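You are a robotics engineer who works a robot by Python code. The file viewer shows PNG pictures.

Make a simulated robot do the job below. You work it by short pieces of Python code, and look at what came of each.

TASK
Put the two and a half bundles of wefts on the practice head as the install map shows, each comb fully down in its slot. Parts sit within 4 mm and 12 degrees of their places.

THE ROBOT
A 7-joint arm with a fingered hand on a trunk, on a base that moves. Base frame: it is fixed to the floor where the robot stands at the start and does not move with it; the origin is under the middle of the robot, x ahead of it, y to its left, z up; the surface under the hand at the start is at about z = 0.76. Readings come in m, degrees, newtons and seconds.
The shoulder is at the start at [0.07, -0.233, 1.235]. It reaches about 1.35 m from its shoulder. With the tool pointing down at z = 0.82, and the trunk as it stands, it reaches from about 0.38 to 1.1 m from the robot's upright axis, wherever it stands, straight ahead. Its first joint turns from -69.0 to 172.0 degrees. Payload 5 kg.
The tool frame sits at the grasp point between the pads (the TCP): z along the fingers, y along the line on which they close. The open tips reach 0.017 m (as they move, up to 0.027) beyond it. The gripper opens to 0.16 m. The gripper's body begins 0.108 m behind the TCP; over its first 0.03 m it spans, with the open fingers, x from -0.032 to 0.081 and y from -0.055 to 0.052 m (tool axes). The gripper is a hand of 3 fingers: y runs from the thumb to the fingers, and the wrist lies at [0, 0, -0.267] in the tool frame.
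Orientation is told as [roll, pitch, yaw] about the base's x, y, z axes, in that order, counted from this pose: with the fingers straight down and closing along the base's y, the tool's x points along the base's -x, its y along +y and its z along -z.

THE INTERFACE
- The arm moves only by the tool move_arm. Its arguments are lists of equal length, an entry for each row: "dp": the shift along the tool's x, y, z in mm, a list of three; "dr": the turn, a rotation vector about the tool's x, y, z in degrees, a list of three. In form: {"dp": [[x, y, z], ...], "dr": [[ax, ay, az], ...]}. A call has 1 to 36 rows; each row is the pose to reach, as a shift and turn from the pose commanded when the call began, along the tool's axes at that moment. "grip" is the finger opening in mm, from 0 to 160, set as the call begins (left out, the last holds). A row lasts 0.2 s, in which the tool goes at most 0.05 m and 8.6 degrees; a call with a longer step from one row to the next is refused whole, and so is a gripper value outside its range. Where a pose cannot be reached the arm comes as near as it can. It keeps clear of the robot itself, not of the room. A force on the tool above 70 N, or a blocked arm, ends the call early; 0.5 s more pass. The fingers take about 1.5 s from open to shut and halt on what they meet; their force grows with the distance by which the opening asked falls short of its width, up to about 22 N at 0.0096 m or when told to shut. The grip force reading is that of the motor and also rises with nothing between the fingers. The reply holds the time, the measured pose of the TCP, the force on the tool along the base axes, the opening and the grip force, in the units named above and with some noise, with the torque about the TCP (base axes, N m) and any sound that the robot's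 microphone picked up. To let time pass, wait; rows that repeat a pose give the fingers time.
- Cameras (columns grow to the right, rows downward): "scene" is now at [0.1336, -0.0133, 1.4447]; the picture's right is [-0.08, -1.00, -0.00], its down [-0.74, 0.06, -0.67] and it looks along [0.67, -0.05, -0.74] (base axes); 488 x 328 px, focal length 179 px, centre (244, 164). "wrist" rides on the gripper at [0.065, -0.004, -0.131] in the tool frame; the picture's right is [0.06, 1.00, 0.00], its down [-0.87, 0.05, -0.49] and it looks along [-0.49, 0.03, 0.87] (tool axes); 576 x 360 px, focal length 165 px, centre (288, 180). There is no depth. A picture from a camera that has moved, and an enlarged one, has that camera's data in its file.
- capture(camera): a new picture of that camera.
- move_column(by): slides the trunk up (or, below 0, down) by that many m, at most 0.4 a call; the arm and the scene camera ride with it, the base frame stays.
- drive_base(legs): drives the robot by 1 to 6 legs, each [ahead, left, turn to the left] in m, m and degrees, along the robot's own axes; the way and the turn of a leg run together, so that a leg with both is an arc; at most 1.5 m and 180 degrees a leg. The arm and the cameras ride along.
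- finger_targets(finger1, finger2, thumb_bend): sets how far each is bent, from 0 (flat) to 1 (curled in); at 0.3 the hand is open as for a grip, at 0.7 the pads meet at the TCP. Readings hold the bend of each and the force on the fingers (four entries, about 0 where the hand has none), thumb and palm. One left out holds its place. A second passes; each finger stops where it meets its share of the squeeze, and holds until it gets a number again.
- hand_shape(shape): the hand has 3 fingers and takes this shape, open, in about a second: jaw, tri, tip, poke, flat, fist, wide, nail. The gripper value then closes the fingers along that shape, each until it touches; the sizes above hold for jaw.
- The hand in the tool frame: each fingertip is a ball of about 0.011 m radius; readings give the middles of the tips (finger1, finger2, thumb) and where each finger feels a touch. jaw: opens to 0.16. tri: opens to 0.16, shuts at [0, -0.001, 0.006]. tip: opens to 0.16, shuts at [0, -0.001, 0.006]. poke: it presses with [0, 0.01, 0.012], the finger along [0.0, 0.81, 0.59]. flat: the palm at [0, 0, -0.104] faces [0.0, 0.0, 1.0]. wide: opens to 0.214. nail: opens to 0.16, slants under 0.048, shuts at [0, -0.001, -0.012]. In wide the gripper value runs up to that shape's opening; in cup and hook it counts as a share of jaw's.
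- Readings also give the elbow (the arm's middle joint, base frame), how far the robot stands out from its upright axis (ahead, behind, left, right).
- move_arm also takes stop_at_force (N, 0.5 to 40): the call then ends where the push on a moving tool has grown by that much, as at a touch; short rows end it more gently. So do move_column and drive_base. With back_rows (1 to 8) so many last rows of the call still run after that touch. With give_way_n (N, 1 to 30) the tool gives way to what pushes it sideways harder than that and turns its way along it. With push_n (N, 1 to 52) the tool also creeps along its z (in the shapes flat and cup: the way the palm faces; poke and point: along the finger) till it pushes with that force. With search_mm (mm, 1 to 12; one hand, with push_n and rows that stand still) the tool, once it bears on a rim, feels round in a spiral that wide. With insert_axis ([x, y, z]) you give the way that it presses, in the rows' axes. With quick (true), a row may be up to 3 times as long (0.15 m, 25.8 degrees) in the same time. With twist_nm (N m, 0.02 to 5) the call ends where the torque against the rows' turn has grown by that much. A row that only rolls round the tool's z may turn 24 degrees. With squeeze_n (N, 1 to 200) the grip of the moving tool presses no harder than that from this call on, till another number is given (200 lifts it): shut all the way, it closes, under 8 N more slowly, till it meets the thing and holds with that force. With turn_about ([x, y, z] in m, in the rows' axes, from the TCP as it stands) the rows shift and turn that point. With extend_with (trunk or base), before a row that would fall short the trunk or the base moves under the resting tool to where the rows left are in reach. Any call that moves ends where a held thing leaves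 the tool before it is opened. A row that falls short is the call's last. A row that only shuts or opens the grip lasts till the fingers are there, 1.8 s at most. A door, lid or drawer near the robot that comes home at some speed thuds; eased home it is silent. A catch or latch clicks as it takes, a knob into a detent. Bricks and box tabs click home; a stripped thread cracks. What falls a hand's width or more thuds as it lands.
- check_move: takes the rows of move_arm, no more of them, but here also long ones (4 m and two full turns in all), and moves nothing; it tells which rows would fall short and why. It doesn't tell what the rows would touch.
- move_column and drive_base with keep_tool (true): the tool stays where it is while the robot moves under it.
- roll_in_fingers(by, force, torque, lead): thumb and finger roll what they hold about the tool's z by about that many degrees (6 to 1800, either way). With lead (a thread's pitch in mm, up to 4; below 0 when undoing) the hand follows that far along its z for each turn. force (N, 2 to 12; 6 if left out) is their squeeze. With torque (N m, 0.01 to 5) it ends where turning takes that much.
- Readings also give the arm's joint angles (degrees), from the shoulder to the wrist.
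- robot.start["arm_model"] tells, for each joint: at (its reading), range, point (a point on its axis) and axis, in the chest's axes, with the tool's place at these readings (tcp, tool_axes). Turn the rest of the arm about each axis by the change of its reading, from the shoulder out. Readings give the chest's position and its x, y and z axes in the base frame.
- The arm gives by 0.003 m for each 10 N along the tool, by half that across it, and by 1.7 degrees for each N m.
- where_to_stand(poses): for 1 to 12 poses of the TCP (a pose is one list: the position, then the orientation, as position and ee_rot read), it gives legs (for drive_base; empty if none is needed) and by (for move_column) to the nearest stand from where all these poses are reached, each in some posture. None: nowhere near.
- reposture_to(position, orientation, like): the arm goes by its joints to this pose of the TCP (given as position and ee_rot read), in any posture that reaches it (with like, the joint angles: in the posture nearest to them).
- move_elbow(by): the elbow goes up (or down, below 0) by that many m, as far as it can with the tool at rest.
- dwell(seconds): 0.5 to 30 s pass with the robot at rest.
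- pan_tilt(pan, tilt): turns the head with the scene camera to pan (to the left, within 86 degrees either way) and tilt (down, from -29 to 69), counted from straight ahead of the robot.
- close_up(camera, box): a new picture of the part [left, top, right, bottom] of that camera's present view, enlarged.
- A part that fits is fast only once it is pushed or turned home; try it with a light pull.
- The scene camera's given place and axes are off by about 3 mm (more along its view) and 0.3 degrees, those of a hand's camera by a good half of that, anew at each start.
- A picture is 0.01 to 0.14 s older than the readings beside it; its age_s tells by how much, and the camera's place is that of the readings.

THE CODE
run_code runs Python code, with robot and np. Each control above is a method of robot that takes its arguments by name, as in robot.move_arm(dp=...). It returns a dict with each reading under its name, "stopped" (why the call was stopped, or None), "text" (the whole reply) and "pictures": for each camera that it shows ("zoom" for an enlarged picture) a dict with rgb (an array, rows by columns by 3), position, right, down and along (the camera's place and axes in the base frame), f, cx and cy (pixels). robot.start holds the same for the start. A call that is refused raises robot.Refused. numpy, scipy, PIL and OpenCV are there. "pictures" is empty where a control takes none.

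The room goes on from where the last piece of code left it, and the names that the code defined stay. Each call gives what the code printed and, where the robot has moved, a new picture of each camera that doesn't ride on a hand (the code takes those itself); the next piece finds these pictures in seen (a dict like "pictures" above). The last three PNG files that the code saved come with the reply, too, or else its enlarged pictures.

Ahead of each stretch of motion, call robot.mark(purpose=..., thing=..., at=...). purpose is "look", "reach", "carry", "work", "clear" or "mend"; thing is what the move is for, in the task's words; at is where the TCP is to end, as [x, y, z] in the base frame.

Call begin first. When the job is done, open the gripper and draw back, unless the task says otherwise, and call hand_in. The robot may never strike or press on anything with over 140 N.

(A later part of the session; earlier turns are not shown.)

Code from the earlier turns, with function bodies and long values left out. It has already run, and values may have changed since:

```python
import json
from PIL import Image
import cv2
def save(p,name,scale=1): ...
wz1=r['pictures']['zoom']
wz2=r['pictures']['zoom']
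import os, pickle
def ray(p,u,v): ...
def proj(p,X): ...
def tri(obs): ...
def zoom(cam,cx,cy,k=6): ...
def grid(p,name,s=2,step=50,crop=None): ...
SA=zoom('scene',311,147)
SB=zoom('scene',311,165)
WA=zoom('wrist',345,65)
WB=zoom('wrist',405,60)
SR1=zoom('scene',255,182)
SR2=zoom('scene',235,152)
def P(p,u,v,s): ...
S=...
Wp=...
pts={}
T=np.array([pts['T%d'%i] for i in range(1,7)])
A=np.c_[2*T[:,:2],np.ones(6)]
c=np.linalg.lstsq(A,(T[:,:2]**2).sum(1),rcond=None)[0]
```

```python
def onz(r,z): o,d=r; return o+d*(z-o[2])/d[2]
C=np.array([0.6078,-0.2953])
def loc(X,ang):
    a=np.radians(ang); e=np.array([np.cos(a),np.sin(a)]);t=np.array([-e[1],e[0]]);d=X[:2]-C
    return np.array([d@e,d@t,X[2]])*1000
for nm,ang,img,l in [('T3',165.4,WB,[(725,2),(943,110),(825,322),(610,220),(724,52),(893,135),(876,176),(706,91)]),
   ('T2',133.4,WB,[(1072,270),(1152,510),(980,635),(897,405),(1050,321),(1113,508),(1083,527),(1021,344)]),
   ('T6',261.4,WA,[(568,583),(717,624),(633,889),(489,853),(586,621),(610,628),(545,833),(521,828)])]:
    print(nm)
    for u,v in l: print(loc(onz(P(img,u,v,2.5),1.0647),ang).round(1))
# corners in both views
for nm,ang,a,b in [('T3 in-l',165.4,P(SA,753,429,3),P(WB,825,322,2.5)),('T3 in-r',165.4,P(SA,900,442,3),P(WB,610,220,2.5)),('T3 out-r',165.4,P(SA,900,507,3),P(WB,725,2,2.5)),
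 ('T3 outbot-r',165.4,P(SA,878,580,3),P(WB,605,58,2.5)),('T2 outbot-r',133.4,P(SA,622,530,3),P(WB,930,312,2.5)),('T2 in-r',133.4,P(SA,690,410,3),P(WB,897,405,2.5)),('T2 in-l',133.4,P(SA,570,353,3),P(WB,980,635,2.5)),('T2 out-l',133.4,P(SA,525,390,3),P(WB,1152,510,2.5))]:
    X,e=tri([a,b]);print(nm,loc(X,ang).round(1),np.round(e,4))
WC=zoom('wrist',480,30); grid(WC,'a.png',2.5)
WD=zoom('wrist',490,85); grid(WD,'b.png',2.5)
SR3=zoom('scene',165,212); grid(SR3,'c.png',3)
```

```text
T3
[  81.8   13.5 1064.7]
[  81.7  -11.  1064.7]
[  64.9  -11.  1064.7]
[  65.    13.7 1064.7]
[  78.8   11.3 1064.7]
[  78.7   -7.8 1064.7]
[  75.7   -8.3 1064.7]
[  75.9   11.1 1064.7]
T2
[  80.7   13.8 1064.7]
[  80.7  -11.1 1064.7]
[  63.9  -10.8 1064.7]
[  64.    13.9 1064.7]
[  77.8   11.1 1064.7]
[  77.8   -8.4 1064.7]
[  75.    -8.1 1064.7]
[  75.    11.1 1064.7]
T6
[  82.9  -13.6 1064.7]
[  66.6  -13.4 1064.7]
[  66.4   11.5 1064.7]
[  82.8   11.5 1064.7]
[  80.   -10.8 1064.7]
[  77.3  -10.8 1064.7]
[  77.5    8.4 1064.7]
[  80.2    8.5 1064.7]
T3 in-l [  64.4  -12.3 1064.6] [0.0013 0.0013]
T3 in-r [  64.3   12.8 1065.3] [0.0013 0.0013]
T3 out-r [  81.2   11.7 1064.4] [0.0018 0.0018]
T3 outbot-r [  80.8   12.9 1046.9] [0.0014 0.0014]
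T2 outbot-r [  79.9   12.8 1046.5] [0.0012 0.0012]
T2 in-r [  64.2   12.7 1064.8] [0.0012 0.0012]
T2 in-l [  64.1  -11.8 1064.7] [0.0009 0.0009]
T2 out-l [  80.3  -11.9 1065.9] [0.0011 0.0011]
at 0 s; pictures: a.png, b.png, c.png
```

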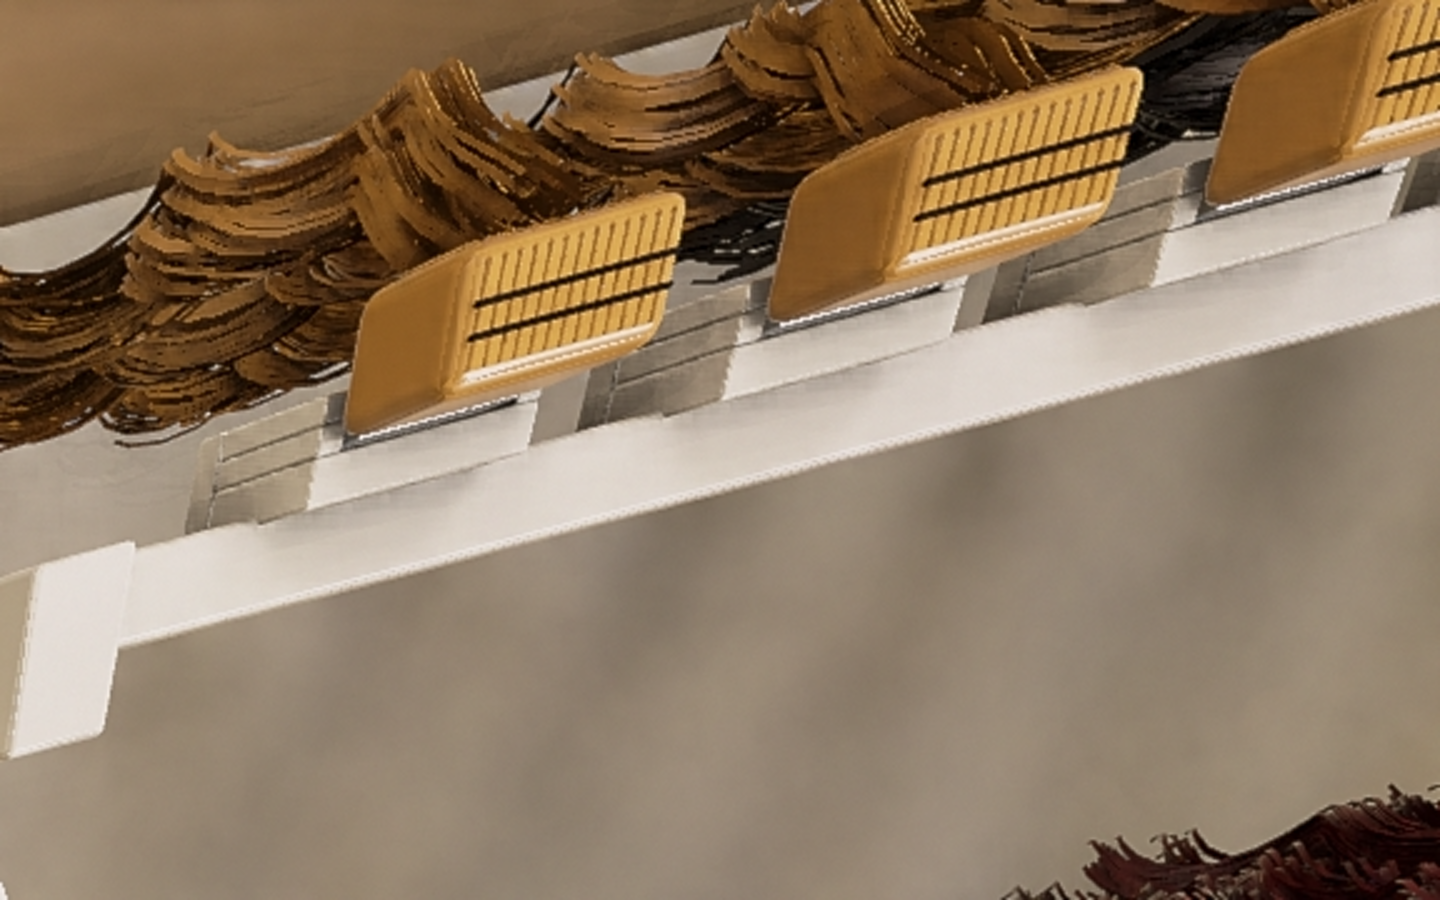

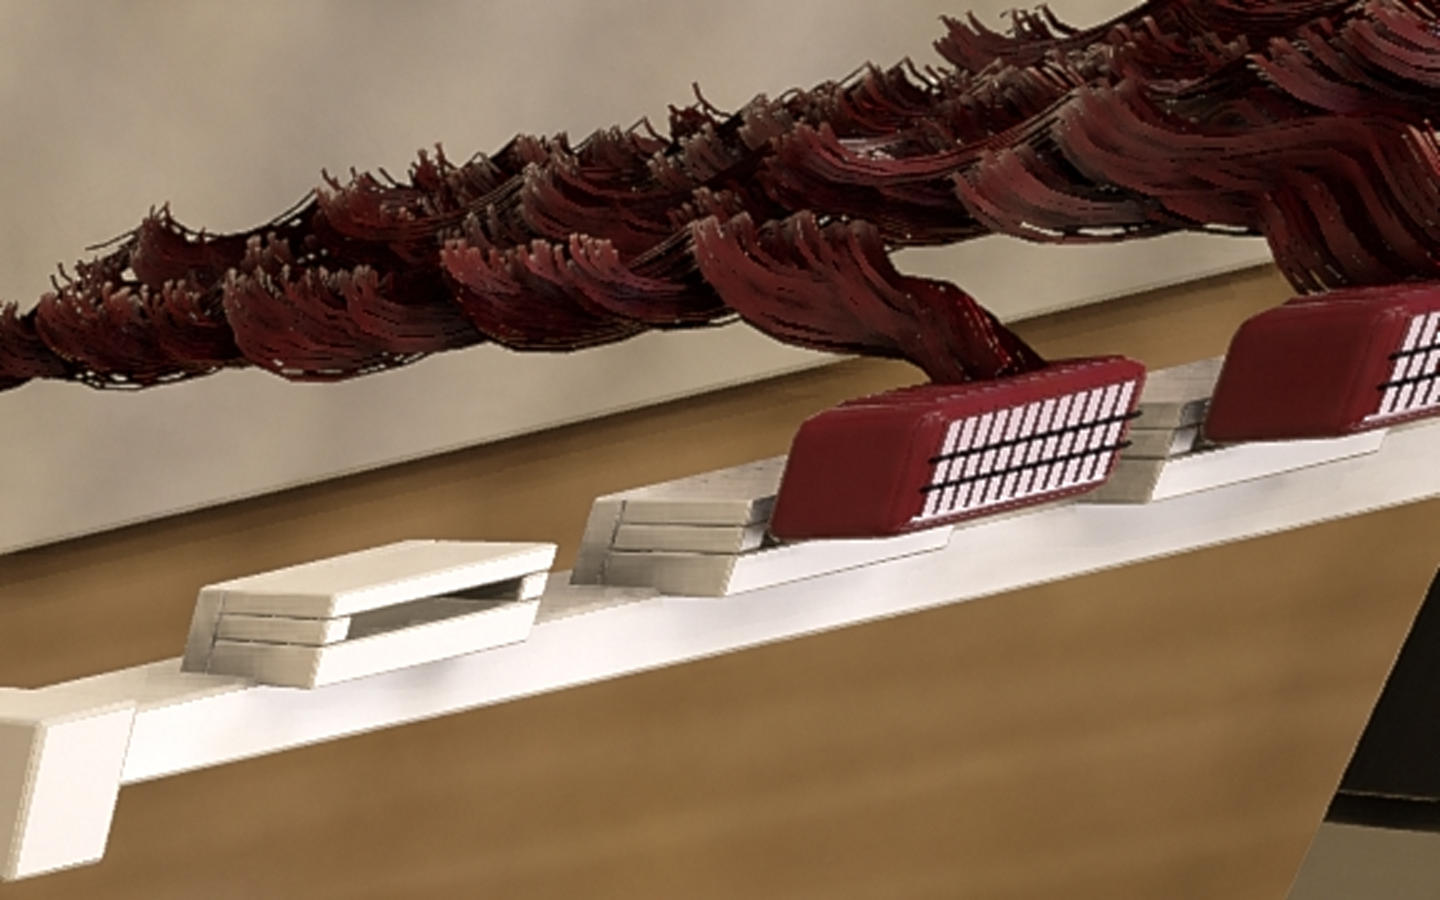

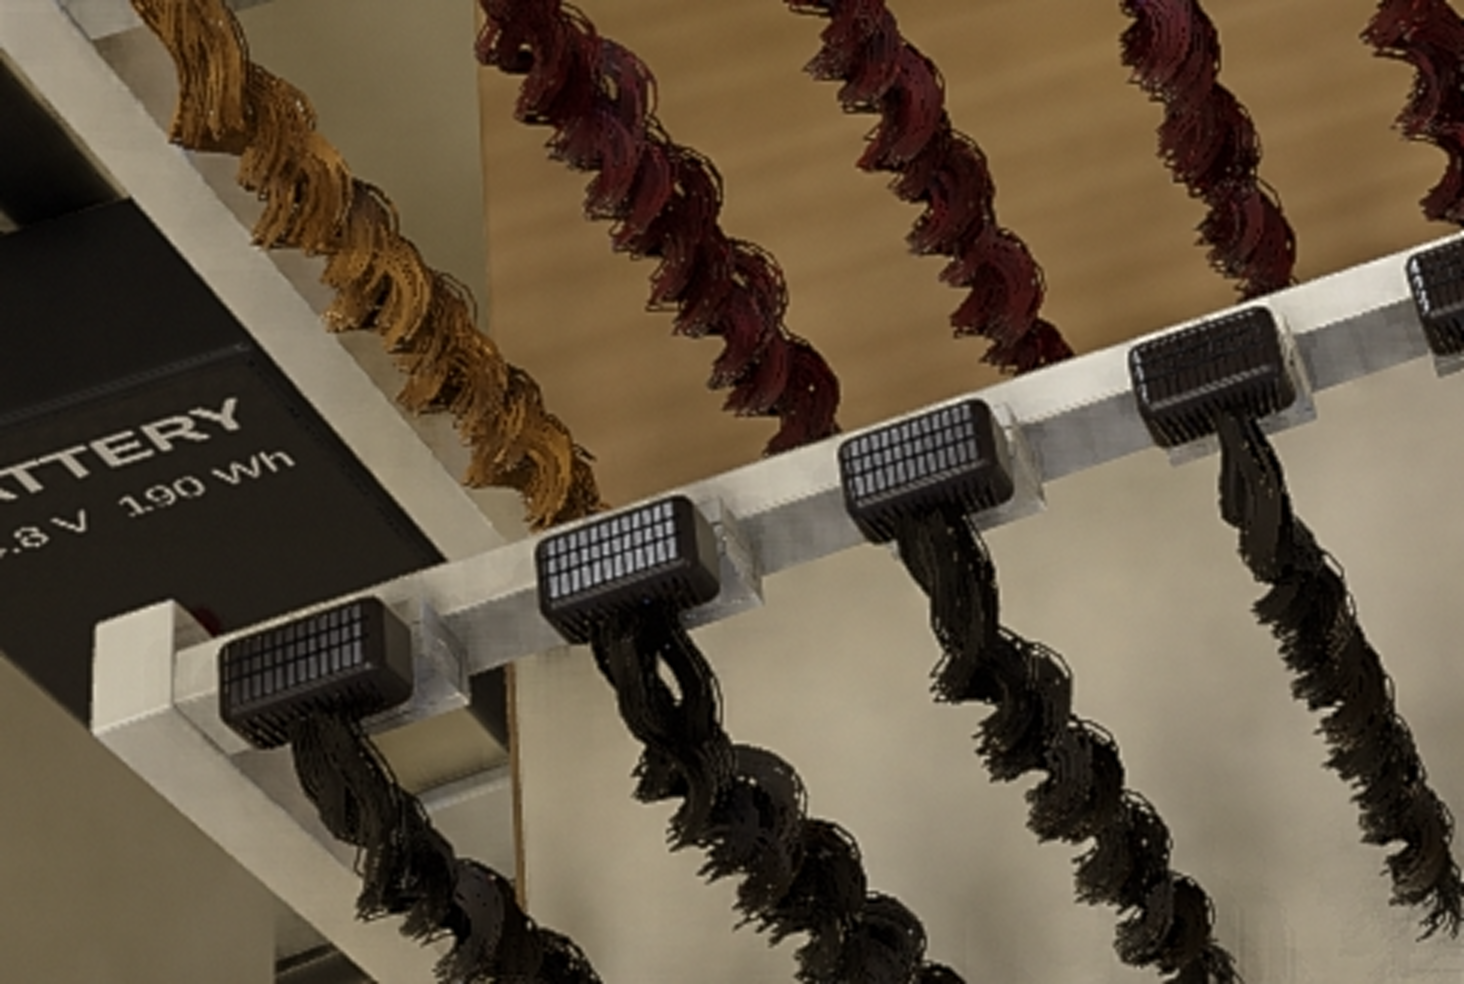

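```python
aR=np.radians(196.9); eR=np.array([np.cos(aR),np.sin(aR),0]); tR=np.array([-eR[1],eR[0],0])
def rl(X,O=pts['y1']): d=X-O; return (np.array([d@eR,d@tR,d[2]])*1000).round(1)
print('y1 top');
for u,v in [(468,243),(685,193),(660,340),(445,390)]: print(rl(onz(P(WC,u,v,2.5),0.9862)))
print('y1 bottom')
for u,v in [(345,437),(363,297)]: print(rl(onz(P(WC,u,v,2.5),0.9722)))
print('pocket')
for u,v in [(308,508),(528,447),(322,400),(341,452)]: print(rl(onz(P(WC,u,v,2.5),0.9712)))
print('empty')
for u,v in [(333,596),(558,545),(530,637),(313,688),(351,614),(527,576),(520,600),(345,640)]: print(rl(onz(P(WD,u,v,2.5),1.0254),pts['e']))
print('r1 rel e',rl(pts['r1'],pts['e']),rl(pts['r2'],pts['e']))
for u,v in [(930,405),(1146,358),(1120,487),(900,535)]: print(rl(onz(P(WD,u,v,2.5),1.0404),pts['e']))
print('scene black')
for u,v in [(218,645),(380,596),(388,673),(220,722)]: print(rl(onz(P(SR3,u,v,3),0.9865)))
for u,v in [(298,661),(612,555),(914,457),(1205,360)]: print(rl(onz(P(SR3,u,v,3),0.9872)))
for u,v in [(1085,397),(860,472),(625,548),(381,627),(128,711)]: print(rl(onz(P(SR1,u,v,3),0.9872)))
print(json.dumps(robot.start['arm_model']))
robot.close_up(camera='scene',box=[0,0,244,164]);robot.close_up(camera='scene',box=[0,164,244,328]);robot.close_up(camera='scene',box=[244,164,488,328])
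```

```text
y1 top
[ 7.7 12.4 -1. ]
[  6.6 -10.2  -1. ]
[ -6.3 -11.4  -1. ]
[-5.3 11.5 -1. ]
y1 bottom
[ -6.5  10.6 -15. ]
[  6.7  11.6 -15. ]
pocket
[-12.6  12.5 -16. ]
[-12.6 -12.1 -16. ]
[ -2.1  13.3 -16. ]
[ -7.8   9.9 -16. ]
empty
[ 3.9 12.5  0. ]
[  3.6 -12.6   0. ]
[ -6.7 -12.5   0. ]
[-6.7 12.1  0. ]
[1.3 9.8 0. ]
[  0.8 -10.    0. ]
[ -1.9 -10.    0. ]
[-1.7  9.7  0. ]
r1 rel e [  7.1 -45.7  16. ] [  6.7 -91.1  15.9]
[ 13.2 -34.4  15. ]
[ 12.6 -56.3  15. ]
[ -1.  -58.9  15. ]
[ -0.6 -36.1  15. ]
scene black
[  -7.5 -418.3   -0.7]
[  -6.7 -395.4   -0.7]
[   6.8 -394.6   -0.7]
[   5.6 -417.9   -0.7]
[   0.2 -406.8   -0. ]
[  -0.1 -362.    -0. ]
[   0.2 -316.9   -0. ]
[   0.1 -271.4   -0. ]
[-1.2 -0.3 -0. ]
[ -1.1 -45.4  -0. ]
[ -1.4 -90.5  -0. ]
[  -1.7 -135.6   -0. ]
[  -1.7 -180.6   -0. ]
{"at": [-17.58, 141.8, 23.33, 106.0, -69.46, 44.82, 43.89], "range": [[-66.0, 170.0], [-23.0, 147.0], [-147.0, 147.0], [2.0, 144.0], [-84.0, 84.0], [-115.0, 115.0], [-172.0, 172.0]], "point": [[0.0661, -0.1396, 0.0014], [0.0661, -0.2275, 0.0018], [0.1056, -0.3311, 0.1286], [0.2338, -0.5611, 0.423], [0.6119, -0.3815, 0.3445], [0.6582, -0.43, 0.2784], [0.6586, -0.4304, 0.2234]], "axis": [[0.0, -1.0, 0.0046], [-0.9543, 0.0014, 0.299], [0.2349, -0.6149, 0.7528], [-0.2081, 0.7247, 0.6569], [0.4876, -0.5054, 0.7119], [0.721, 0.6929, -0.0019], [0.0056, -0.0085, -0.9999]], "slides": [false, false, false, false, false, false, false], "tcp": [0.6597, -0.4322, 0.0117], "tool_axes": [[-1.0, 0.0004, -0.0056], [0.0005, 1.0, -0.0085], [0.0056, -0.0085, -0.9999]]}
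at 0 s; pictures: 020_zoom.png, 021_zoom.png, 022_zoom.png
```

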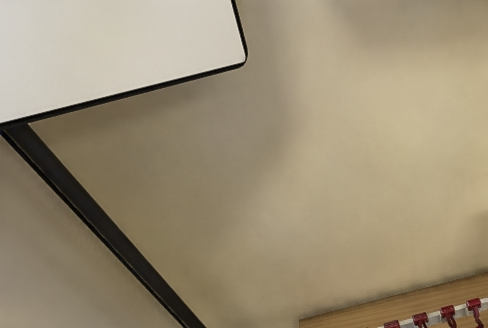

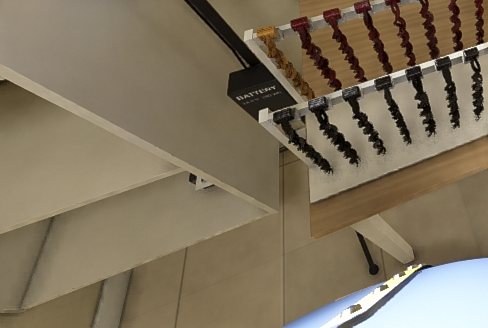

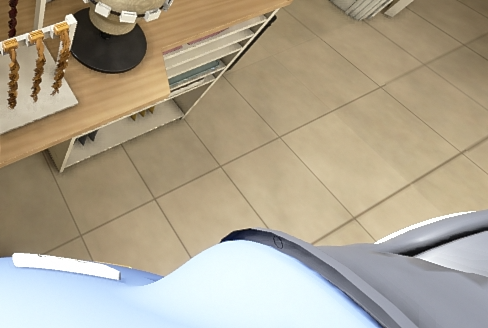

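```python
from scipy.spatial.transform import Rotation as Rot
from scipy.optimize import least_squares
AM=robot.start['arm_model']
q0=np.array(AM['at']);QR=np.array(AM['range']);JP=np.array(AM['point']);JA=np.array(AM['axis']);JA/=np.linalg.norm(JA,axis=1)[:,None]
TA=np.array(AM['tool_axes']).T; U,_,Vt=np.linalg.svd(TA);TA=U@Vt
def rod(a,t):
    K=np.array([[0,-a[2],a[1]],[a[2],0,-a[0]],[-a[1],a[0],0]]);return np.eye(3)+np.sin(t)*K+(1-np.cos(t))*K@K
def fk(q):
    R=np.eye(3);t=np.zeros(3);ps=[];ax=[]
    for i in range(7):
        ps.append(R@JP[i]+t);ax.append(R@JA[i])
        Ri=rod(JA[i],np.radians(q[i]-q0[i]));t=t+R@(JP[i]-Ri@JP[i]);R=R@Ri
    return R@np.array(AM['tcp'])+t,R@TA,np.array(ps),np.array(ax)
def ik(p,R,q,it=60,w=0.15):
    q=np.array(q,float);mid=QR.mean(1);half=(QR[:,1]-QR[:,0])/2
    for k in range(it):
        pp,RR,ps,ax=fk(q)
        e=np.r_[p-pp,0.3*Rot.from_matrix(R@RR.T).as_rotvec()]
        J=np.vstack([np.cross(ax,pp-ps).T,0.3*ax.T])
        Ji=J.T@np.linalg.inv(J@J.T+1e-4*np.eye(6))
        g=-((q-mid)/half)**5*w*(k<it-10)
        dq=Ji@e+(np.eye(7)-Ji@J)@g
        m=np.abs(dq).max()
        if m>0.3:dq*=0.3/m
        q=np.clip(q+np.degrees(dq),QR[:,0],QR[:,1])
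    return q,np.linalg.norm(e)
K=np.array([0,0,1.])
def ev(phi): a=np.radians(phi);return np.array([np.cos(a),np.sin(a),0])
def Rtool(phi,a,flip=False):
    e=ev(phi);a=np.radians(a);z=-np.sin(a)*e-np.cos(a)*K;x=-np.cos(a)*e+np.sin(a)*K
    if flip:x=-x
    return np.c_[x,np.cross(z,x),z]
C3=np.r_[C,0]
keyp=[('Fl',pts['y1']-tR*0.405-K*.008,196.9),('Fr',pts['y1']-K*.008,196.9),('Bl',pts['r1']-tR*0.36-K*.008,196.9),('Br',pts['r1']-K*.008,196.9)]
for ph in (91.4,136,181.4,226,271.4): keyp.append(('M%d'%ph,C3+ev(ph)*.0955+K*1.028,ph))
def evalstand(bx,by,th,dz,a=50,flip=False,verbose=False):
    Rb=rod(K,np.radians(th));cb=np.array([bx,by,1.2336+dz]);res=[]
    q=np.array([0,60,0,100,0,0,0.])
    best=None
    for n,p,ph in keyp:
        pl=Rb.T@(p-cb);Rl=Rb.T@Rtool(ph,a,flip)
        if best is None:
            c=[ik(pl,Rl,s) for s in ([0,60,0,100,0,0,-120],[0,60,0,100,0,0,120],[0,60,0,100,0,0,0],q0)]
            c.sort(key=lambda r:r[1]*100-np.min(np.minimum(r[0]-QR[:,0],QR[:,1]-r[0]))/100);q,e=c[0];best=1
        else:q,e=ik(pl,Rl,q)
        m=np.min(np.minimum(q-QR[:,0],QR[:,1]-q));res.append(m if e<2e-3 else -e*1000)
        if verbose: ps=fk(q)[2];print(n,q.round(0),round(e,4),'elbow',(Rb@ps[3]+cb).round(2),'wrist',(Rb@ps[4]+cb).round(2))
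    return np.array(res)
import time;t0=time.time()
print(evalstand(0,0,0,0,verbose=True));print(time.time()-t0)
print(evalstand(-0.25,0.05,0,0,verbose=True))
print(evalstand(-0.25,0.05,0,0,flip=True,verbose=True))
```

```text
Fl [  32.  -10.  -79.  142.  -21. -115.  168.] 0.1599 elbow [ 0.36 -0.09  0.77] wrist [0.22 0.13 1.11]
Fr [   0.   32.  -29.  144.   30. -104.   92.] 0.2435 elbow [ 0.1  -0.51  0.75] wrist [ 0.35 -0.23  0.95]
Bl [  55.   -6.  -80.  135.   12. -115.  151.] 0.0996 elbow [ 0.53 -0.13  0.93] wrist [0.31 0.16 1.14]
Br [  35.   30.  -49.  144.   37. -115.  102.] 0.0941 elbow [ 0.38 -0.48  0.84] wrist [ 0.42 -0.14  1.09]
M91 [  61.   -2.  -94.  144.   -9. -115.  172.] 0.8519 elbow [ 0.55 -0.17  0.96] wrist [0.25 0.1  1.11]
M136 [  55.   35.  -63.  144.   13. -115.  171.] 0.2655 elbow [ 0.47 -0.53  0.98] wrist [ 0.44 -0.14  1.15]
M181 [   4.   48.  -16.  144.   55. -112.   85.] 0.2202 elbow [ 0.13 -0.64  0.86] wrist [ 0.39 -0.35  1.03]
M226 [  15.   32.   31.  144.   65. -115.    3.] 0.4416 elbow [ 0.21 -0.55  0.8 ] wrist [ 0.36 -0.49  1.19]
M271 [  31.   56.   52.  144.   49. -115.  -22.] 0.9751 elbow [ 0.24 -0.71  1.  ] wrist [ 0.2  -0.57  1.4 ]
[-159.9124 -243.5047  -99.5832  -94.0515 -851.9281 -265.5035 -220.1839 -441.5923 -975.1329]
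1.140150785446167
Fl [ 123.   -8. -117.  130.  -70.  -37.  -57.] 0.0 elbow [ 0.29 -0.07  1.52] wrist [0.14 0.21 1.24]
Fr [  92.   61.  -94.  135.  -55.  -41. -135.] 0.0 elbow [ 0.12 -0.65  1.25] wrist [ 0.28 -0.25  1.23]
Bl [ 119.    1. -111.  117.  -67.  -33.  -80.] 0.0 elbow [ 0.32 -0.15  1.49] wrist [0.25 0.22 1.29]
Br [ 101.   48.  -97.  124.  -57.  -35. -129.] 0.0 elbow [ 0.21 -0.57  1.31] wrist [ 0.36 -0.17  1.29]
M91 [ 122.   -3. -147.   83.  -84.   22.  -32.] 0.0474 elbow [ 0.31 -0.13  1.5 ] wrist [0.56 0.1  1.25]
M136 [ 129.   19. -138.  120.  -80.  -19.  -43.] 0.0 elbow [ 0.25 -0.33  1.55] wrist [ 0.37 -0.03  1.27]
M181 [ 100.   70.  -95.  131.  -62.  -37. -129.] 0.0 elbow [ 0.04 -0.69  1.27] wrist [ 0.28 -0.34  1.28]
M226 [ 113.   79. -114.  110.  -38.   14. -172.] 0.0813 elbow [-0.05 -0.72  1.28] wrist [ 0.34 -0.54  1.26]
M271 [ 134.   48. -147.   81.   20.   72. -172.] 0.314 elbow [ 0.12 -0.58  1.49] wrist [ 0.53 -0.5   1.41]
[  13.6958    9.1471   17.0404   20.4918  -47.395     4.2127   12.8583  -81.2545 -314.0389]
Fl [ 123.   -7. -116.  130.  -71.  -37.  122.] 0.0 elbow [ 0.29 -0.07  1.52] wrist [0.14 0.21 1.24]
Fr [ 91.  61. -92. 135. -56. -41.  45.] 0.0 elbow [ 0.12 -0.65  1.24] wrist [ 0.28 -0.25  1.23]
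Bl [ 118.    1. -110.  117.  -68.  -33.  100.] 0.0 elbow [ 0.32 -0.15  1.49] wrist [0.25 0.22 1.29]
Br [ 98.  48. -94. 123. -59. -36.  50.] 0.0 elbow [ 0.22 -0.57  1.29] wrist [ 0.36 -0.17  1.29]
M91 [ 122.   -3. -147.   83.  -84.   22.  148.] 0.0474 elbow [ 0.31 -0.13  1.5 ] wrist [0.56 0.1  1.25]
M136 [ 128.   19. -138.  120.  -80.  -19.  137.] 0.0 elbow [ 0.26 -0.34  1.55] wrist [ 0.37 -0.03  1.27]
M181 [ 99.  70. -94. 131. -62. -37.  51.] 0.0 elbow [ 0.04 -0.69  1.27] wrist [ 0.28 -0.34  1.28]
M226 [ 83.  80. -79. 110. -45.  13. -10.] 0.0 elbow [-0.05 -0.72  1.23] wrist [ 0.34 -0.55  1.26]
M271 [ 107.   54. -116.   67.  -66.   63.  -69.] 0.0 elbow [ 0.16 -0.61  1.33] wrist [ 0.58 -0.58  1.29]
[ 13.0758   9.1753  16.3714  20.5959 -47.4234   3.5655  12.8845  34.2623  17.5636]
at 0 s; pictures: none, as the robot has not moved
```

```python
def bro(a,t):
    Km=np.array([[0,-a[2],a[1]],[a[2],0,-a[0]],[-a[1],a[0],0]]);return np.eye(3)+np.sin(t)[:,None,None]*Km+(1-np.cos(t))[:,None,None]*(Km@Km)
def bfk(q):
    N=len(q);R=np.tile(np.eye(3),(N,1,1));t=np.zeros((N,3));ps=[];ax=[]
    for i in range(7):
        ps.append(R@JP[i]+t);ax.append(R@JA[i])
        Ri=bro(JA[i],np.radians(q[:,i]-q0[i]));t=t+np.einsum('nij,nj->ni',R,JP[i]-Ri@JP[i]);R=R@Ri
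    return R@np.array(AM['tcp'])+t,R@TA,np.stack(ps,1),np.stack(ax,1)
LIM=QR.copy();LIM[6]=[-1e4,1e4]
def bik(p,R,q,it=40):
    for k in range(it):
        pp,RR,ps,ax=bfk(q)
        e=np.c_[p-pp,0.3*Rot.from_matrix(R@RR.transpose(0,2,1)).as_rotvec()]
        J=np.concatenate([np.cross(ax,pp[:,None]-ps),0.3*ax],2).transpose(0,2,1)
        dq=np.einsum('nji,nj->ni',J,np.linalg.solve(J@J.transpose(0,2,1)+1e-3*np.eye(6),e[...,None])[...,0])
        dq*=np.minimum(1,0.5/np.abs(dq).max(1))[:,None]
        q=np.clip(q+np.degrees(dq),LIM[:,0],LIM[:,1])
    q[:,6]=(q[:,6]+180)%360-180
    return q,np.linalg.norm(e,axis=1),ps
rng=np.random.default_rng(0)
def manifold(bx,by,th,dz,p,ph,a,flip=False,N=150):
    Rb=rod(K,np.radians(th));cb=np.array([bx,by,1.2336+dz])
    q,e,ps=bik(Rb.T@(p-cb),Rb.T@Rtool(ph,a,flip),rng.uniform(QR[:,0],QR[:,1],(N,7)))
    ok=e<1e-3;q=q[ok];el=ps[ok,3]@Rb.T+cb
    return q,el
def show(bx,by,th,dz,a,flip=False):
    print('stand',bx,by,th,dz,a,flip)
    for n,p,ph in keyp:
        q,el=manifold(bx,by,th,dz,p,ph,a,flip)
        if len(q)==0: print(n,'none');continue
        m=np.minimum(q-QR[:,0],QR[:,1]-q)[:,:6].min(1);i=m.argmax()
        g=m>3
        print(n,len(q),'best',q[i].round(0),round(m[i]),'el',el[i].round(2),'q7:',np.unique((q[g,6]/10).round()*10).astype(int))
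t0=time.time();show(-0.25,0.05,0,0.3,45);print(time.time()-t0)
show(-0.2,0.1,0,0.0,45)
show(-0.2,0.15,-20,0.2,45)
```

```text
stand -0.25 0.05 0 0.3 45 False
Fl 86 best [ 41.  16. -94. 114.  53. -84. 118.] 30 el [ 0.18 -0.29  1.12] q7: [-180 -170 -160 -150 -140 -130 -120  -90  -80  -70   40   50   60   90  100  110  120  130  140  150  160  170  180]
Fr 64 best [  1.   6.   6. 118. -56. -64. 131.] 26 el [-0.14 -0.25  0.98] q7: [-180 -170 -160  100  120  130  140  150  160  170  180]
Bl 88 best [  40.   11.  -64.  106.  -49.  -81. -168.] 34 el [ 0.19 -0.25  1.12] q7: [-180 -170 -160 -150 -140 -130 -110 -100  -90  -80  -70   40   50   60   70   80   90  110  120  130  140  150  160  170  180]
Br 73 best [ 27.  33. -34. 111. -50. -58. 171.] 33 el [ 0.06 -0.47  1.12] q7: [-180 -170 -160 -150 -140   70   80   90  100  110  120  130  140  150  160  170  180]
M91 13 best [  96.    2. -142.   71.  -84.    4.  -26.] 0 el [ 0.38 -0.17  1.57] q7: []
M136 84 best [  29.   36.  -47.  111.   -1. -103.  176.] 12 el [ 0.07 -0.48  1.13] q7: [-180 -170 -160 -150  -40  140  150  160  170  180]
M181 75 best [  5.  29.   1. 117. -57. -61. 162.] 27 el [-0.1  -0.45  1.05] q7: [-180 -170 -160 -150  -90  100  110  120  130  140  150  160  170  180]
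M226 67 best [ 42.  70. -60.  99. -36.   4. 152.] 45 el [-0.02 -0.7   1.39] q7: [-150  130  140  150  160  170]
M271 30 best [  83.   50. -110.   59.  -53.   53.  107.] 31 el [ 0.2  -0.58  1.48] q7: [ 90 100 110 120 130 140]
2.0850346088409424
stand -0.2 0.1 0 0.0 45 False
Fl 23 best [ 122.   -4. -113.  138.  -74.  -33.  -54.] 6 el [ 0.34 -0.06  1.52] q7: [-50]
Fr 75 best [  62.   63.  -53.  139.  -77.  -35. -134.] 5 el [ 0.13 -0.61  1.13] q7: [-130]
Bl 18 best [ 144.  -10. -132.  126.  -37.  -22.  -69.] 13 el [ 0.21 -0.    1.67] q7: [-80 -70]
Br 77 best [ 101.   54.  -94.  128.  -64.  -29. -127.] 16 el [ 0.22 -0.56  1.3 ] q7: [-130 -120]
M91 30 best [ 126.    7. -146.   94.  -84.   18.  -28.] 0 el [ 0.34 -0.17  1.54] q7: []
M136 18 best [ 133.   27. -140.  127.  -77.  -18.  -46.] 7 el [ 0.26 -0.36  1.56] q7: [-50]
M181 91 best [  80.   76.  -69.  133.  -72.  -30. -131.] 11 el [ 0.03 -0.66  1.22] q7: [-130 -120 -110]
M226 87 best [ 96.  85. -91. 111. -51.  16. 168.] 33 el [-0.04 -0.68  1.25] q7: [-180 -170 -160  160  170  180]
M271 65 best [ 117.   58. -128.   73.  -64.   61.  112.] 19 el [ 0.16 -0.59  1.36] q7: [-180 -170 -160  100  110  120  130  140  150  160  170  180]
stand -0.2 0.15 -20 0.2 45 False
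Fl 69 best [ 15.   0. -53. 125. -65. -91. 174.] 19 el [-0.04 -0.12  0.9 ] q7: [-180  -90  -80   90  100  110  120  130  140  150  160  170  180]
Fr 56 best [ 35.  39. -45. 120. -58. -45. 177.] 24 el [-0.06 -0.5   1.08] q7: [-180 -170 -160  -10  170  180]
Bl 79 best [ 28.  -1. -69. 116.  28. -90. 101.] 22 el [ 0.06 -0.14  0.95] q7: [-110 -100  -90   70   80   90  100  110  120  130  140  150  160  170]
Br 71 best [  65.   35.  -75.  113.  -52.  -41. -165.] 31 el [ 0.1  -0.51  1.24] q7: [-180 -170 -160 -150 -140   10]
M91 20 best [ 105.  -11. -140.   75.  -82.    6.  -33.] 2 el [ 0.33 -0.14  1.55] q7: []
M136 58 best [ 107.   12. -132.  110.  -72.  -35.  -56.] 12 el [ 0.26 -0.35  1.58] q7: [-180 -170  -60  120  130  140  150  160  170  180]
M181 78 best [  47.   50.  -52.  116.  -56.  -43. -169.] 28 el [-0.08 -0.57  1.19] q7: [-180 -170 -160 -150 -140   10   20   30]
M226 74 best [  85.   56. -101.   94.  -34.   16.  157.] 46 el [-0.05 -0.62  1.4 ] q7: [140 150 160 170]
M271 35 best [  92.   24. -125.   44.  -61.   71.   97.] 22 el [ 0.21 -0.46  1.44] q7: [ 80  90 100 130 140]
at 0 s; pictures: none, as the robot has not moved
```

```python
robot.mark(purpose='reach',thing='first black weft',at=[0.367,0.247,0.98])
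r=robot.hand_shape(shape='tip'); print(r['text'])
w=robot.capture(camera='wrist')['pictures']['wrist']; save(w,'a.png',2)
z=robot.close_up(camera='scene',box=[315,0,450,90])['pictures']['zoom']; save(z,'b.png',2)
```

```text
time: 0.9
position: [0.6673, -0.4442, 1.2367]
ee_rot: [0.1, 0.0, -0.1]
wrist_force: [-0.9, 0.2, -1.1]
ft_torque: [0.0, 0.0, 0.01]
width: 0.1602
finger_force: 0.1
shape: tip
bend: [0.3, 0.3, 0.3]
finger forces: [0.0, 0.0, 0.0, 0.0, 0.1, 0.0]
fingertips: [[0.0149, 0.0895, 0.0065], [-0.0156, 0.0902, 0.0075], [0.0001, -0.092, 0.0052]]
joint angles: [-17.6, 141.8, 23.3, 106.0, -69.5, 44.9, 43.8]
elbow: [0.239, -0.5682, 1.6523]
trunk travel left (down, up): [-0.625, 0.315]
robot x, y, heading: [-0.0006, -0.0008, 0.1]
stands out: [0.732, 0.28, 0.28, 0.677]
chest position: [0.0044, -0.0054, 1.2336]
chest axes: [[1.0, 0.0, -0.0032], [0.0, 1.0, 0.0046], [0.0032, -0.0046, 1.0]]
head pan, tilt: [-4.8, 47.4]
at 1 s; pictures: scene, a.png, b.png
```

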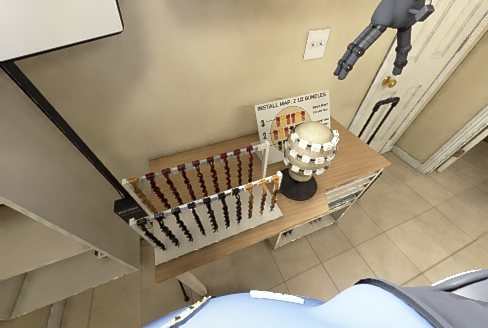

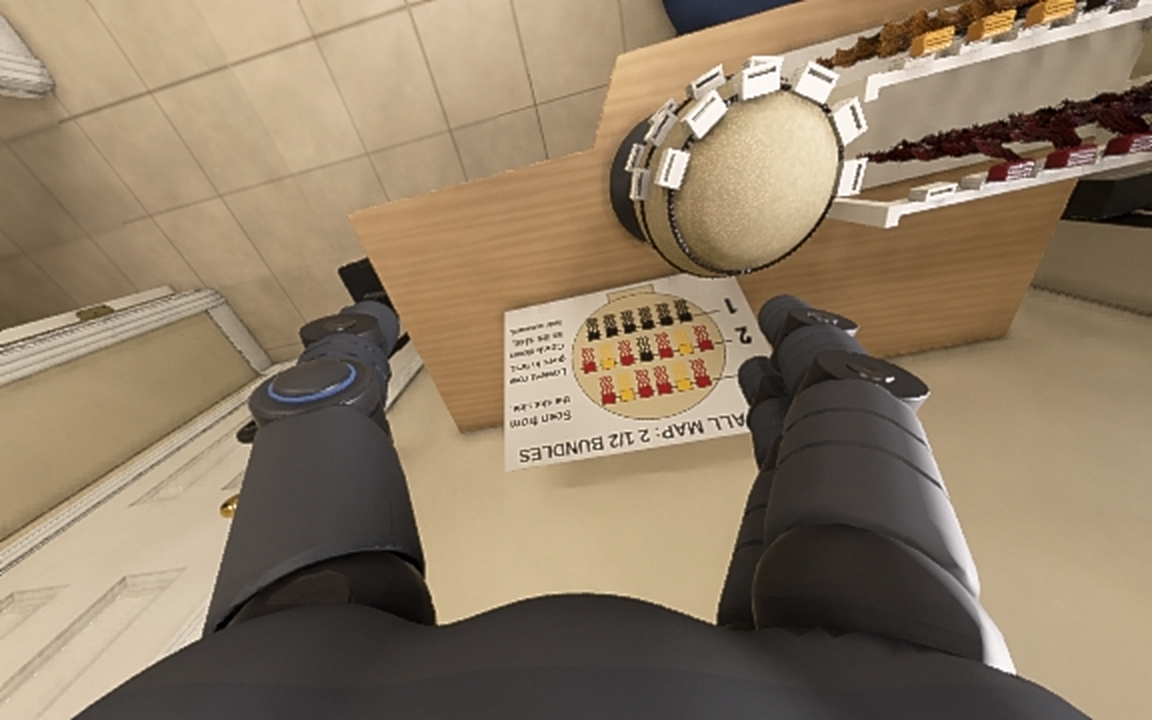

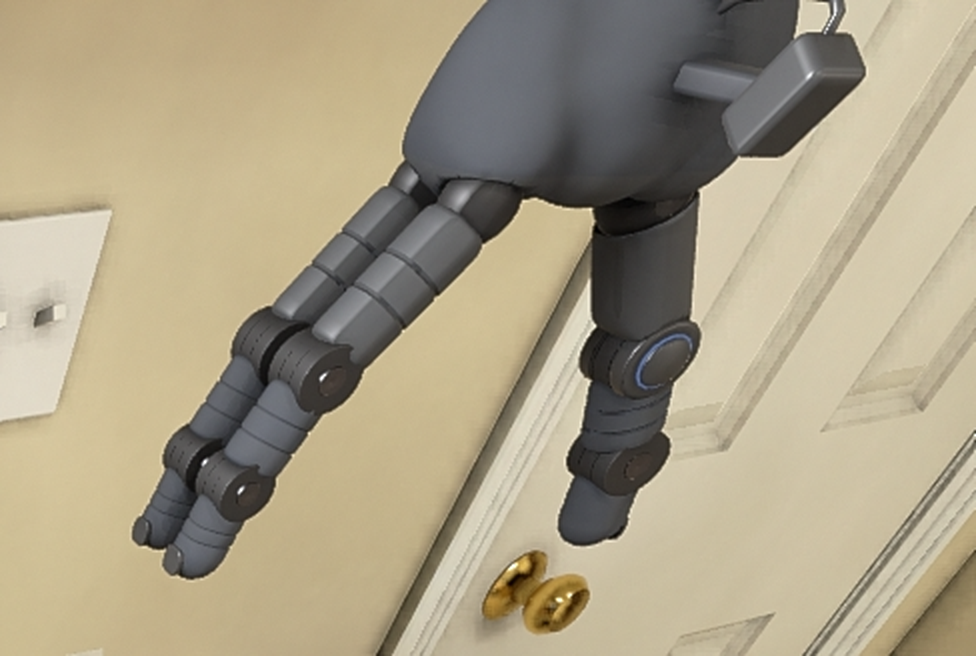

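```python
RHO=20.0
def Rg(phi,a,rho=RHO):
    R=Rtool(phi,a,True);return R@rod(K,np.radians(-rho))
Rt=Rg(180,0);print(Rt@np.array([-np.sin(np.radians(20)),np.cos(np.radians(20)),0]))
keyq=[('Fl',pts['y1']-tR*0.405-K*.008,196.9,35),('Fr',pts['y1']-K*.008,196.9,35),('Bl',pts['r1']-tR*0.36-K*.008,196.9,35),('Br',pts['r1']-K*.008,196.9,35),
 ('M1',C3+ev(91.4)*.0955+K*1.028,91.4,30),('L1',C3+ev(106.4)*.0955+K*.968,106.4,35),('M4',C3+ev(181.4)*.0955+K*1.028,181.4,35),('L6',C3+ev(256.4)*.0955+K*.968,256.4,35),('M7',C3+ev(271.4)*.0955+K*1.028,271.4,30)]
def stand_eval(bx,by,th,dz,N=40,verbose=False):
    Rb=rod(K,np.radians(th));cb=np.array([bx,by,1.2336+dz])
    Ps=np.repeat([Rb.T@(p-cb) for n,p,ph,a in keyq],N,0);Rs=np.repeat([Rb.T@Rg(ph,a) for n,p,ph,a in keyq],N,0)
    seeds=rng.uniform([20,0,-140,60,-70,-40,-60],[150,120,-20,130,0,40,120],(len(Ps),7))
    q,e,ps=bik(Ps,Rs,seeds,it=20)
    m=np.minimum(q-QR[:,0],QR[:,1]-q).min(1);m[e>1e-3]=-1;m[(q[:,5]<-80)]=-1
    m=m.reshape(-1,N);i=m.argmax(1)
    if verbose:
        for k,(n,*_) in enumerate(keyq): j=k*N+i[k];print(n,q[j].round(0),m[k].max().round(0),'el',(Rb@ps[j,3]+cb).round(2),'wr',(Rb@ps[j,4]+cb).round(2))
    return m.max(1)
res=[];t0=time.time()
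for bx in (0,-0.1,-0.2):
  for by in (0,0.1,0.2):
    for th in (-20,0,17):
      for dz in (-0.15,0,0.15):
        m=stand_eval(bx,by,th,dz,N=24);res.append((m.min(),bx,by,th,dz,m.round(0)))
print(time.time()-t0)
res.sort(key=lambda r:-r[0])
for r_ in res[:20]:print(r_)
```

```text
[0. 1. 0.]
10.487291812896729
(np.float64(6.39505484591777), -0.1, 0.1, -20, 0, array([ 7.,  7., 11., 18.,  6.,  8., 12., 30., 21.]))
(np.float64(5.574449876022342), -0.2, 0, 0, 0.15, array([12., 13., 17., 24.,  7.,  6., 14., 36., 27.]))
(np.float64(3.464342762280282), -0.2, 0, 17, 0.15, array([16.,  5., 22., 15.,  3.,  4.,  7., 33., 34.]))
(np.float64(3.3779517363916227), -0.2, 0.2, 0, 0.15, array([ 7., 16., 18., 23.,  3.,  8., 22., 28., 17.]))
(np.float64(2.9555063923945397), -0.2, 0, -20, 0, array([ 3., 19.,  4., 32.,  3.,  8., 22., 34., 24.]))
(np.float64(2.659614738851161), -0.2, 0.1, 0, 0, array([10.,  9., 22., 20.,  3.,  3., 15., 24., 14.]))
(np.float64(2.0811483670754427), -0.2, 0.1, 17, 0.15, array([ 6.,  6., 16., 14.,  3.,  2., 11., 33., 36.]))
(np.float64(1.9719710910851234), -0.2, 0, -20, -0.15, array([ 8., 20.,  7., 35.,  3.,  2., 25., 32., 20.]))
(np.float64(1.4378994168570394), -0.2, 0, -20, 0.15, array([ 1., 23.,  3., 34.,  3.,  4., 24., 37., 29.]))
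(np.float64(1.424891847921888), -0.1, 0.1, -20, 0.15, array([ 1., 11.,  8., 20., 10.,  2., 15., 30., 26.]))
(np.float64(1.3456406925879776), -0.1, 0, 0, 0.15, array([ 3.,  1.,  9., 12.,  5.,  6.,  2., 35., 24.]))
(np.float64(1.3380808902455925), -0.2, 0.1, 0, 0.15, array([14., 13., 19., 22.,  1.,  7., 17., 32., 23.]))
(np.float64(0.683501866739789), -0.1, 0.2, -20, 0, array([ 1.,  9., 14., 19.,  6., 12., 18., 26., 17.]))
(np.float64(0.0), -0.1, 0, -20, -0.15, array([ 7.,  8.,  8., 23.,  0.,  0., 13., 32., 25.]))
(np.float64(0.0), -0.1, 0.1, -20, -0.15, array([11.,  8., 17., 21.,  0.,  3., 16., 26., 18.]))
(np.float64(0.0), -0.1, 0.1, 0, 0.15, array([ 6.,  2., 15., 10.,  4.,  0.,  6., 32., 19.]))
(np.float64(0.0), -0.1, 0.2, -20, -0.15, array([ 2., 11., 17., 22.,  0.,  0., 20., 18.,  8.]))
(np.float64(0.0), -0.1, 0.2, -20, 0.15, array([ 6., 14., 16., 21.,  8.,  0., 20., 31., 21.]))
(np.float64(0.0), -0.2, 0, 0, -0.15, array([18., 10., 16., 25.,  0.,  0., 15., 22., 11.]))
(np.float64(0.0), -0.2, 0, 0, 0, array([15.,  9., 15., 21.,  0.,  0., 12., 29., 20.]))
at 1 s; pictures: none, as the robot has not moved
```

```python
res=[];t0=time.time()
for bx in (-0.05,-0.12,-0.2):
  for by in (0.05,0.15,0.25,0.35):
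    for th in (-45,-30,-15,0):
      for dz in (0,0.14,0.28):
        m=stand_eval(bx,by,th,dz,N=36);res.append((round(float(m.min()),1),bx,by,th,dz,m.round(0)))
print(time.time()-t0)
res.sort(key=lambda r:-r[0])
for r_ in res[:16]:print(r_)
stand_eval(*res[0][1:5],N=100,verbose=True)
s0=robot.start['pictures']['scene']
for nm,u,v,z in [('shelf foot',139,270,0),('table fl',155,280,.76),('table bl',149,159,.76),('table fr',391,164,.76),('notch',326,192,.76),('table f',330,212,.76),('leg',205,292,0),('lamp foot',187,299,0),('rack corner',283,214,.765),('rack corner l',155,264,.765)]: print(nm,onz(ray(s0,u,v),z))
```

```text
20.460795164108276
(10.5, -0.12, 0.25, -30, 0.28, array([17., 30., 20., 35., 12., 11., 35., 30., 20.]))
(10.1, -0.05, 0.25, -30, 0.28, array([11., 23., 16., 27., 12., 10., 28., 30., 23.]))
(8.9, -0.2, 0.05, -15, 0.28, array([11., 27., 13., 36.,  9., 11., 28., 37., 29.]))
(8.8, -0.2, 0.15, -30, 0.28, array([15., 35., 13., 40.,  9., 11., 39., 31., 20.]))
(8.7, -0.2, 0.25, 0, 0.28, array([13., 25., 21., 30.,  9.,  9., 31., 33., 22.]))
(8.4, -0.12, 0.15, -15, 0.14, array([ 9., 12., 12., 19., 10.,  8., 17., 29., 24.]))
(8.4, -0.2, 0.25, -15, 0.28, array([19., 31., 28., 37.,  8., 12., 37., 31., 18.]))
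(8.3, -0.12, 0.15, -30, 0.28, array([ 8., 27., 10., 33., 11., 12., 30., 34., 26.]))
(8.3, -0.12, 0.25, -30, 0.14, array([ 8., 23., 18., 29., 11., 12., 30., 29., 17.]))
(8.2, -0.12, 0.35, -15, 0.28, array([ 8., 29., 15., 31., 12., 12., 36., 27., 13.]))
(8.2, -0.2, 0.15, -30, 0.14, array([10., 29., 10., 38.,  8.,  8., 34., 29., 19.]))
(7.7, -0.12, 0.15, -15, 0.28, array([ 9., 20., 17., 26.,  8., 10., 23., 37., 28.]))
(7.6, -0.05, 0.25, -45, 0.28, array([13., 30., 11., 34.,  8., 11., 36., 28., 19.]))
(7.6, -0.12, 0.15, -30, 0, array([ 8., 16., 10., 26., 12., 13., 22., 28., 21.]))
(7.6, -0.2, 0.15, 0, 0.28, array([17., 22., 25., 28.,  8.,  9., 25., 33., 26.]))
(7.3, -0.12, 0.25, -15, 0.28, array([12., 23., 19., 27., 11.,  7., 29., 33., 23.]))
Fl [  78.   -0. -114.  127.  -66.  -58.   52.] 17.0 el [ 0.31 -0.22  1.38] wr [0.26 0.19 1.28]
Fr [ 51.  43. -70. 114. -53. -34. -22.] 30.0 el [-0.06 -0.46  1.25] wr [ 0.31 -0.25  1.26]
Bl [  83.   -3. -108.  118.  -63.  -47.   46.] 20.0 el [ 0.33 -0.2   1.44] wr [0.35 0.21 1.34]
Br [ 73.  33. -91. 109. -49. -30.  -5.] 35.0 el [ 0.1  -0.45  1.38] wr [ 0.41 -0.17  1.33]
M1 [ 101.   -2. -132.   82.  -73.   -2.  121.] 11.0 el [ 0.33 -0.22  1.6 ] wr [ 0.6  -0.02  1.34]
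L1 [  96.    1. -132.   88.  -71.  -19.  114.] 13.0 el [ 0.32 -0.25  1.55] wr [ 0.55 -0.02  1.27]
M4 [ 67.  50. -83. 109. -48. -28.  -9.] 35.0 el [-0.07 -0.51  1.37] wr [ 0.32 -0.35  1.32]
L6 [  84.   27. -116.   53.  -53.   47.  -91.] 31.0 el [ 0.15 -0.43  1.45] wr [ 0.53 -0.52  1.28]
M7 [  90.   17. -127.   41.  -64.   57. -111.] 20.0 el [ 0.23 -0.37  1.49] wr [ 0.61 -0.48  1.34]
shelf foot [0.4966 0.7128 0.    ]
table fl [0.2717 0.2697 0.76  ]
table bl [0.8382 0.4402 0.76  ]
table fr [ 0.6907 -0.8198  0.76  ]
notch [ 0.5535 -0.4187  0.76  ]
table f [ 0.4564 -0.3966  0.76  ]
leg [0.3275 0.236  0.    ]
lamp foot [0.2999 0.3501 0.    ]
rack corner [ 0.462  -0.1985  0.765 ]
rack corner l [0.3183 0.2793 0.765 ]
at 1 s; pictures: none, as the robot has not moved
```

```python
# keep all first views for calibration
V0={'SA':SA,'SB':SB,'SR1':SR1,'SR2':SR2,'SR3':SR3,'WA':WA,'WB':WB,'WC':WC,'WD':WD}
V0['SR4']=zoom('scene',160,178);V0['SR5']=zoom('scene',205,198);V0['WE']=zoom('wrist',345,95);V0['WF']=zoom('wrist',410,85);V0['WG']=zoom('wrist',375,45)
pickle.dump(V0,open('V0.pkl','wb'))
robot.mark(purpose='look',thing='floor to the left and behind',at=[0.667,-0.444,1.237])
r=robot.pan_tilt(pan=85,tilt=55);print(r['head pan, tilt'],list(r['pictures']))
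p=robot.capture(camera='scene')['pictures']['scene']
im=np.asarray(p['rgb']).astype(np.uint8).copy();im=cv2.resize(im,None,fx=2,fy=2,interpolation=cv2.INTER_CUBIC)
for rad in (0.3,0.4):
  for t in np.linspace(0,2*np.pi,90):
    u,v=proj(p,[-0.15+rad*np.cos(t),0.22+rad*np.sin(t),0])[0]*2;cv2.circle(im,(int(u),int(v)),2,(255,0,0),-1)
Image.fromarray(im).save('a.png')
```

```text
[85.0, 55.1] []
at 3 s; pictures: scene, a.png
```

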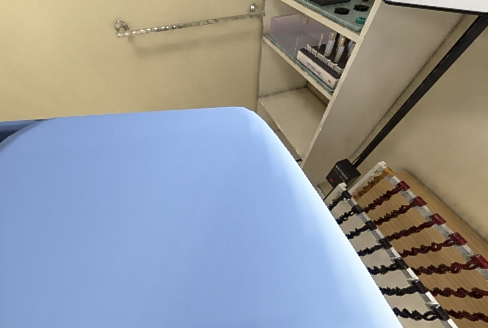

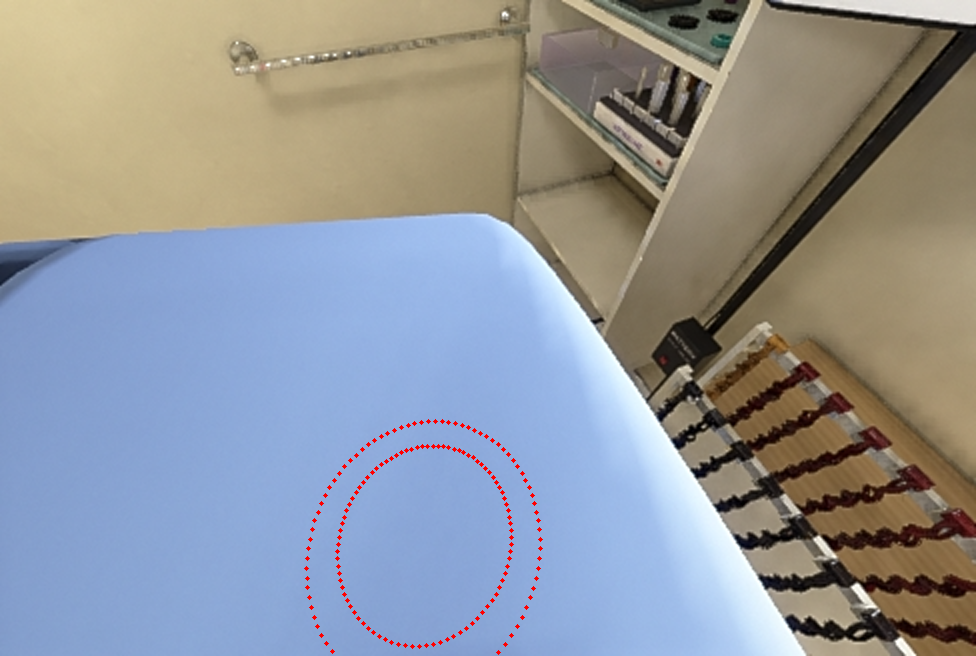

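```python
s1=p
for nm,a,b in [('pole top',(8,63),(483,14)),('battery top',(128,203),(345,164)),('post BL',(124.5,182),(381.5,164)),('post FL',(132,221),(341,186))]:
    X,e=tri([ray(s0,*a),ray(s1,*b)]);print(nm,X,np.round(e,4))
    if nm=='pole top': zl=X[2]
print('panel corners',onz(ray(s0,122,32),zl),onz(ray(s1,385,2),zl))
```

```text
pole top [0.711  0.578  1.2791] [0.0035 0.0035]
battery top [0.7479 0.6499 0.5009] [0.0116 0.0116]
post BL [0.513  0.346  0.9795] [0.0003 0.0003]
post FL [0.4124 0.3237 0.8994] [0.0029 0.0029]
panel corners [1.0247 0.3922 1.2791] [0.5326 0.7157 1.2791]
at 3 s; pictures: none, as the robot has not moved
```

```python
robot.mark(purpose='reach',thing='first black weft',at=[0.367,0.247,0.98])
r=robot.drive_base(legs=[[-0.175,0.205,-24]]);print(r['stopped'],r['robot x, y, heading'],r['position'])
r=robot.move_column(by=0.27);print(r['stopped'])
r=robot.pan_tilt(pan=-2,tilt=46);print(r['text'])
w=robot.capture(camera='wrist')['pictures']['wrist']; save(w,'a.png',2)
```

```text
None [-0.1306, 0.2349, -24.2] [0.2932, -0.4445, 1.2387]
None
time: 11.1
position: [0.2944, -0.4456, 1.5071]
ee_rot: [0.0, 0.0, -24.3]
wrist_force: [-0.3, -0.1, -0.2]
ft_torque: [-0.03, 0.01, 0.0]
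width: 0.1603
finger_force: 0.0
shape: tip
bend: [0.3, 0.3, 0.3]
finger forces: [0.1, 0.0, 0.0, 0.1, 0.0, 0.1]
fingertips: [[0.015, 0.0892, 0.0059], [-0.0151, 0.0903, 0.0057], [0.0001, -0.092, 0.0052]]
joint angles: [-17.4, 141.9, 23.4, 106.0, -69.7, 45.1, 43.8]
elbow: [-0.1487, -0.3848, 1.9239]
trunk travel left (down, up): [-0.895, 0.045]
robot x, y, heading: [-0.1303, 0.2345, -24.1]
stands out: [0.732, 0.28, 0.28, 0.677]
chest position: [-0.1308, 0.2235, 1.5023]
chest axes: [[0.9125, -0.409, -0.0032], [0.409, 0.9125, 0.0046], [0.001, -0.0055, 1.0]]
head pan, tilt: [-1.9, 46.0]
at 11 s; pictures: scene, a.png
```

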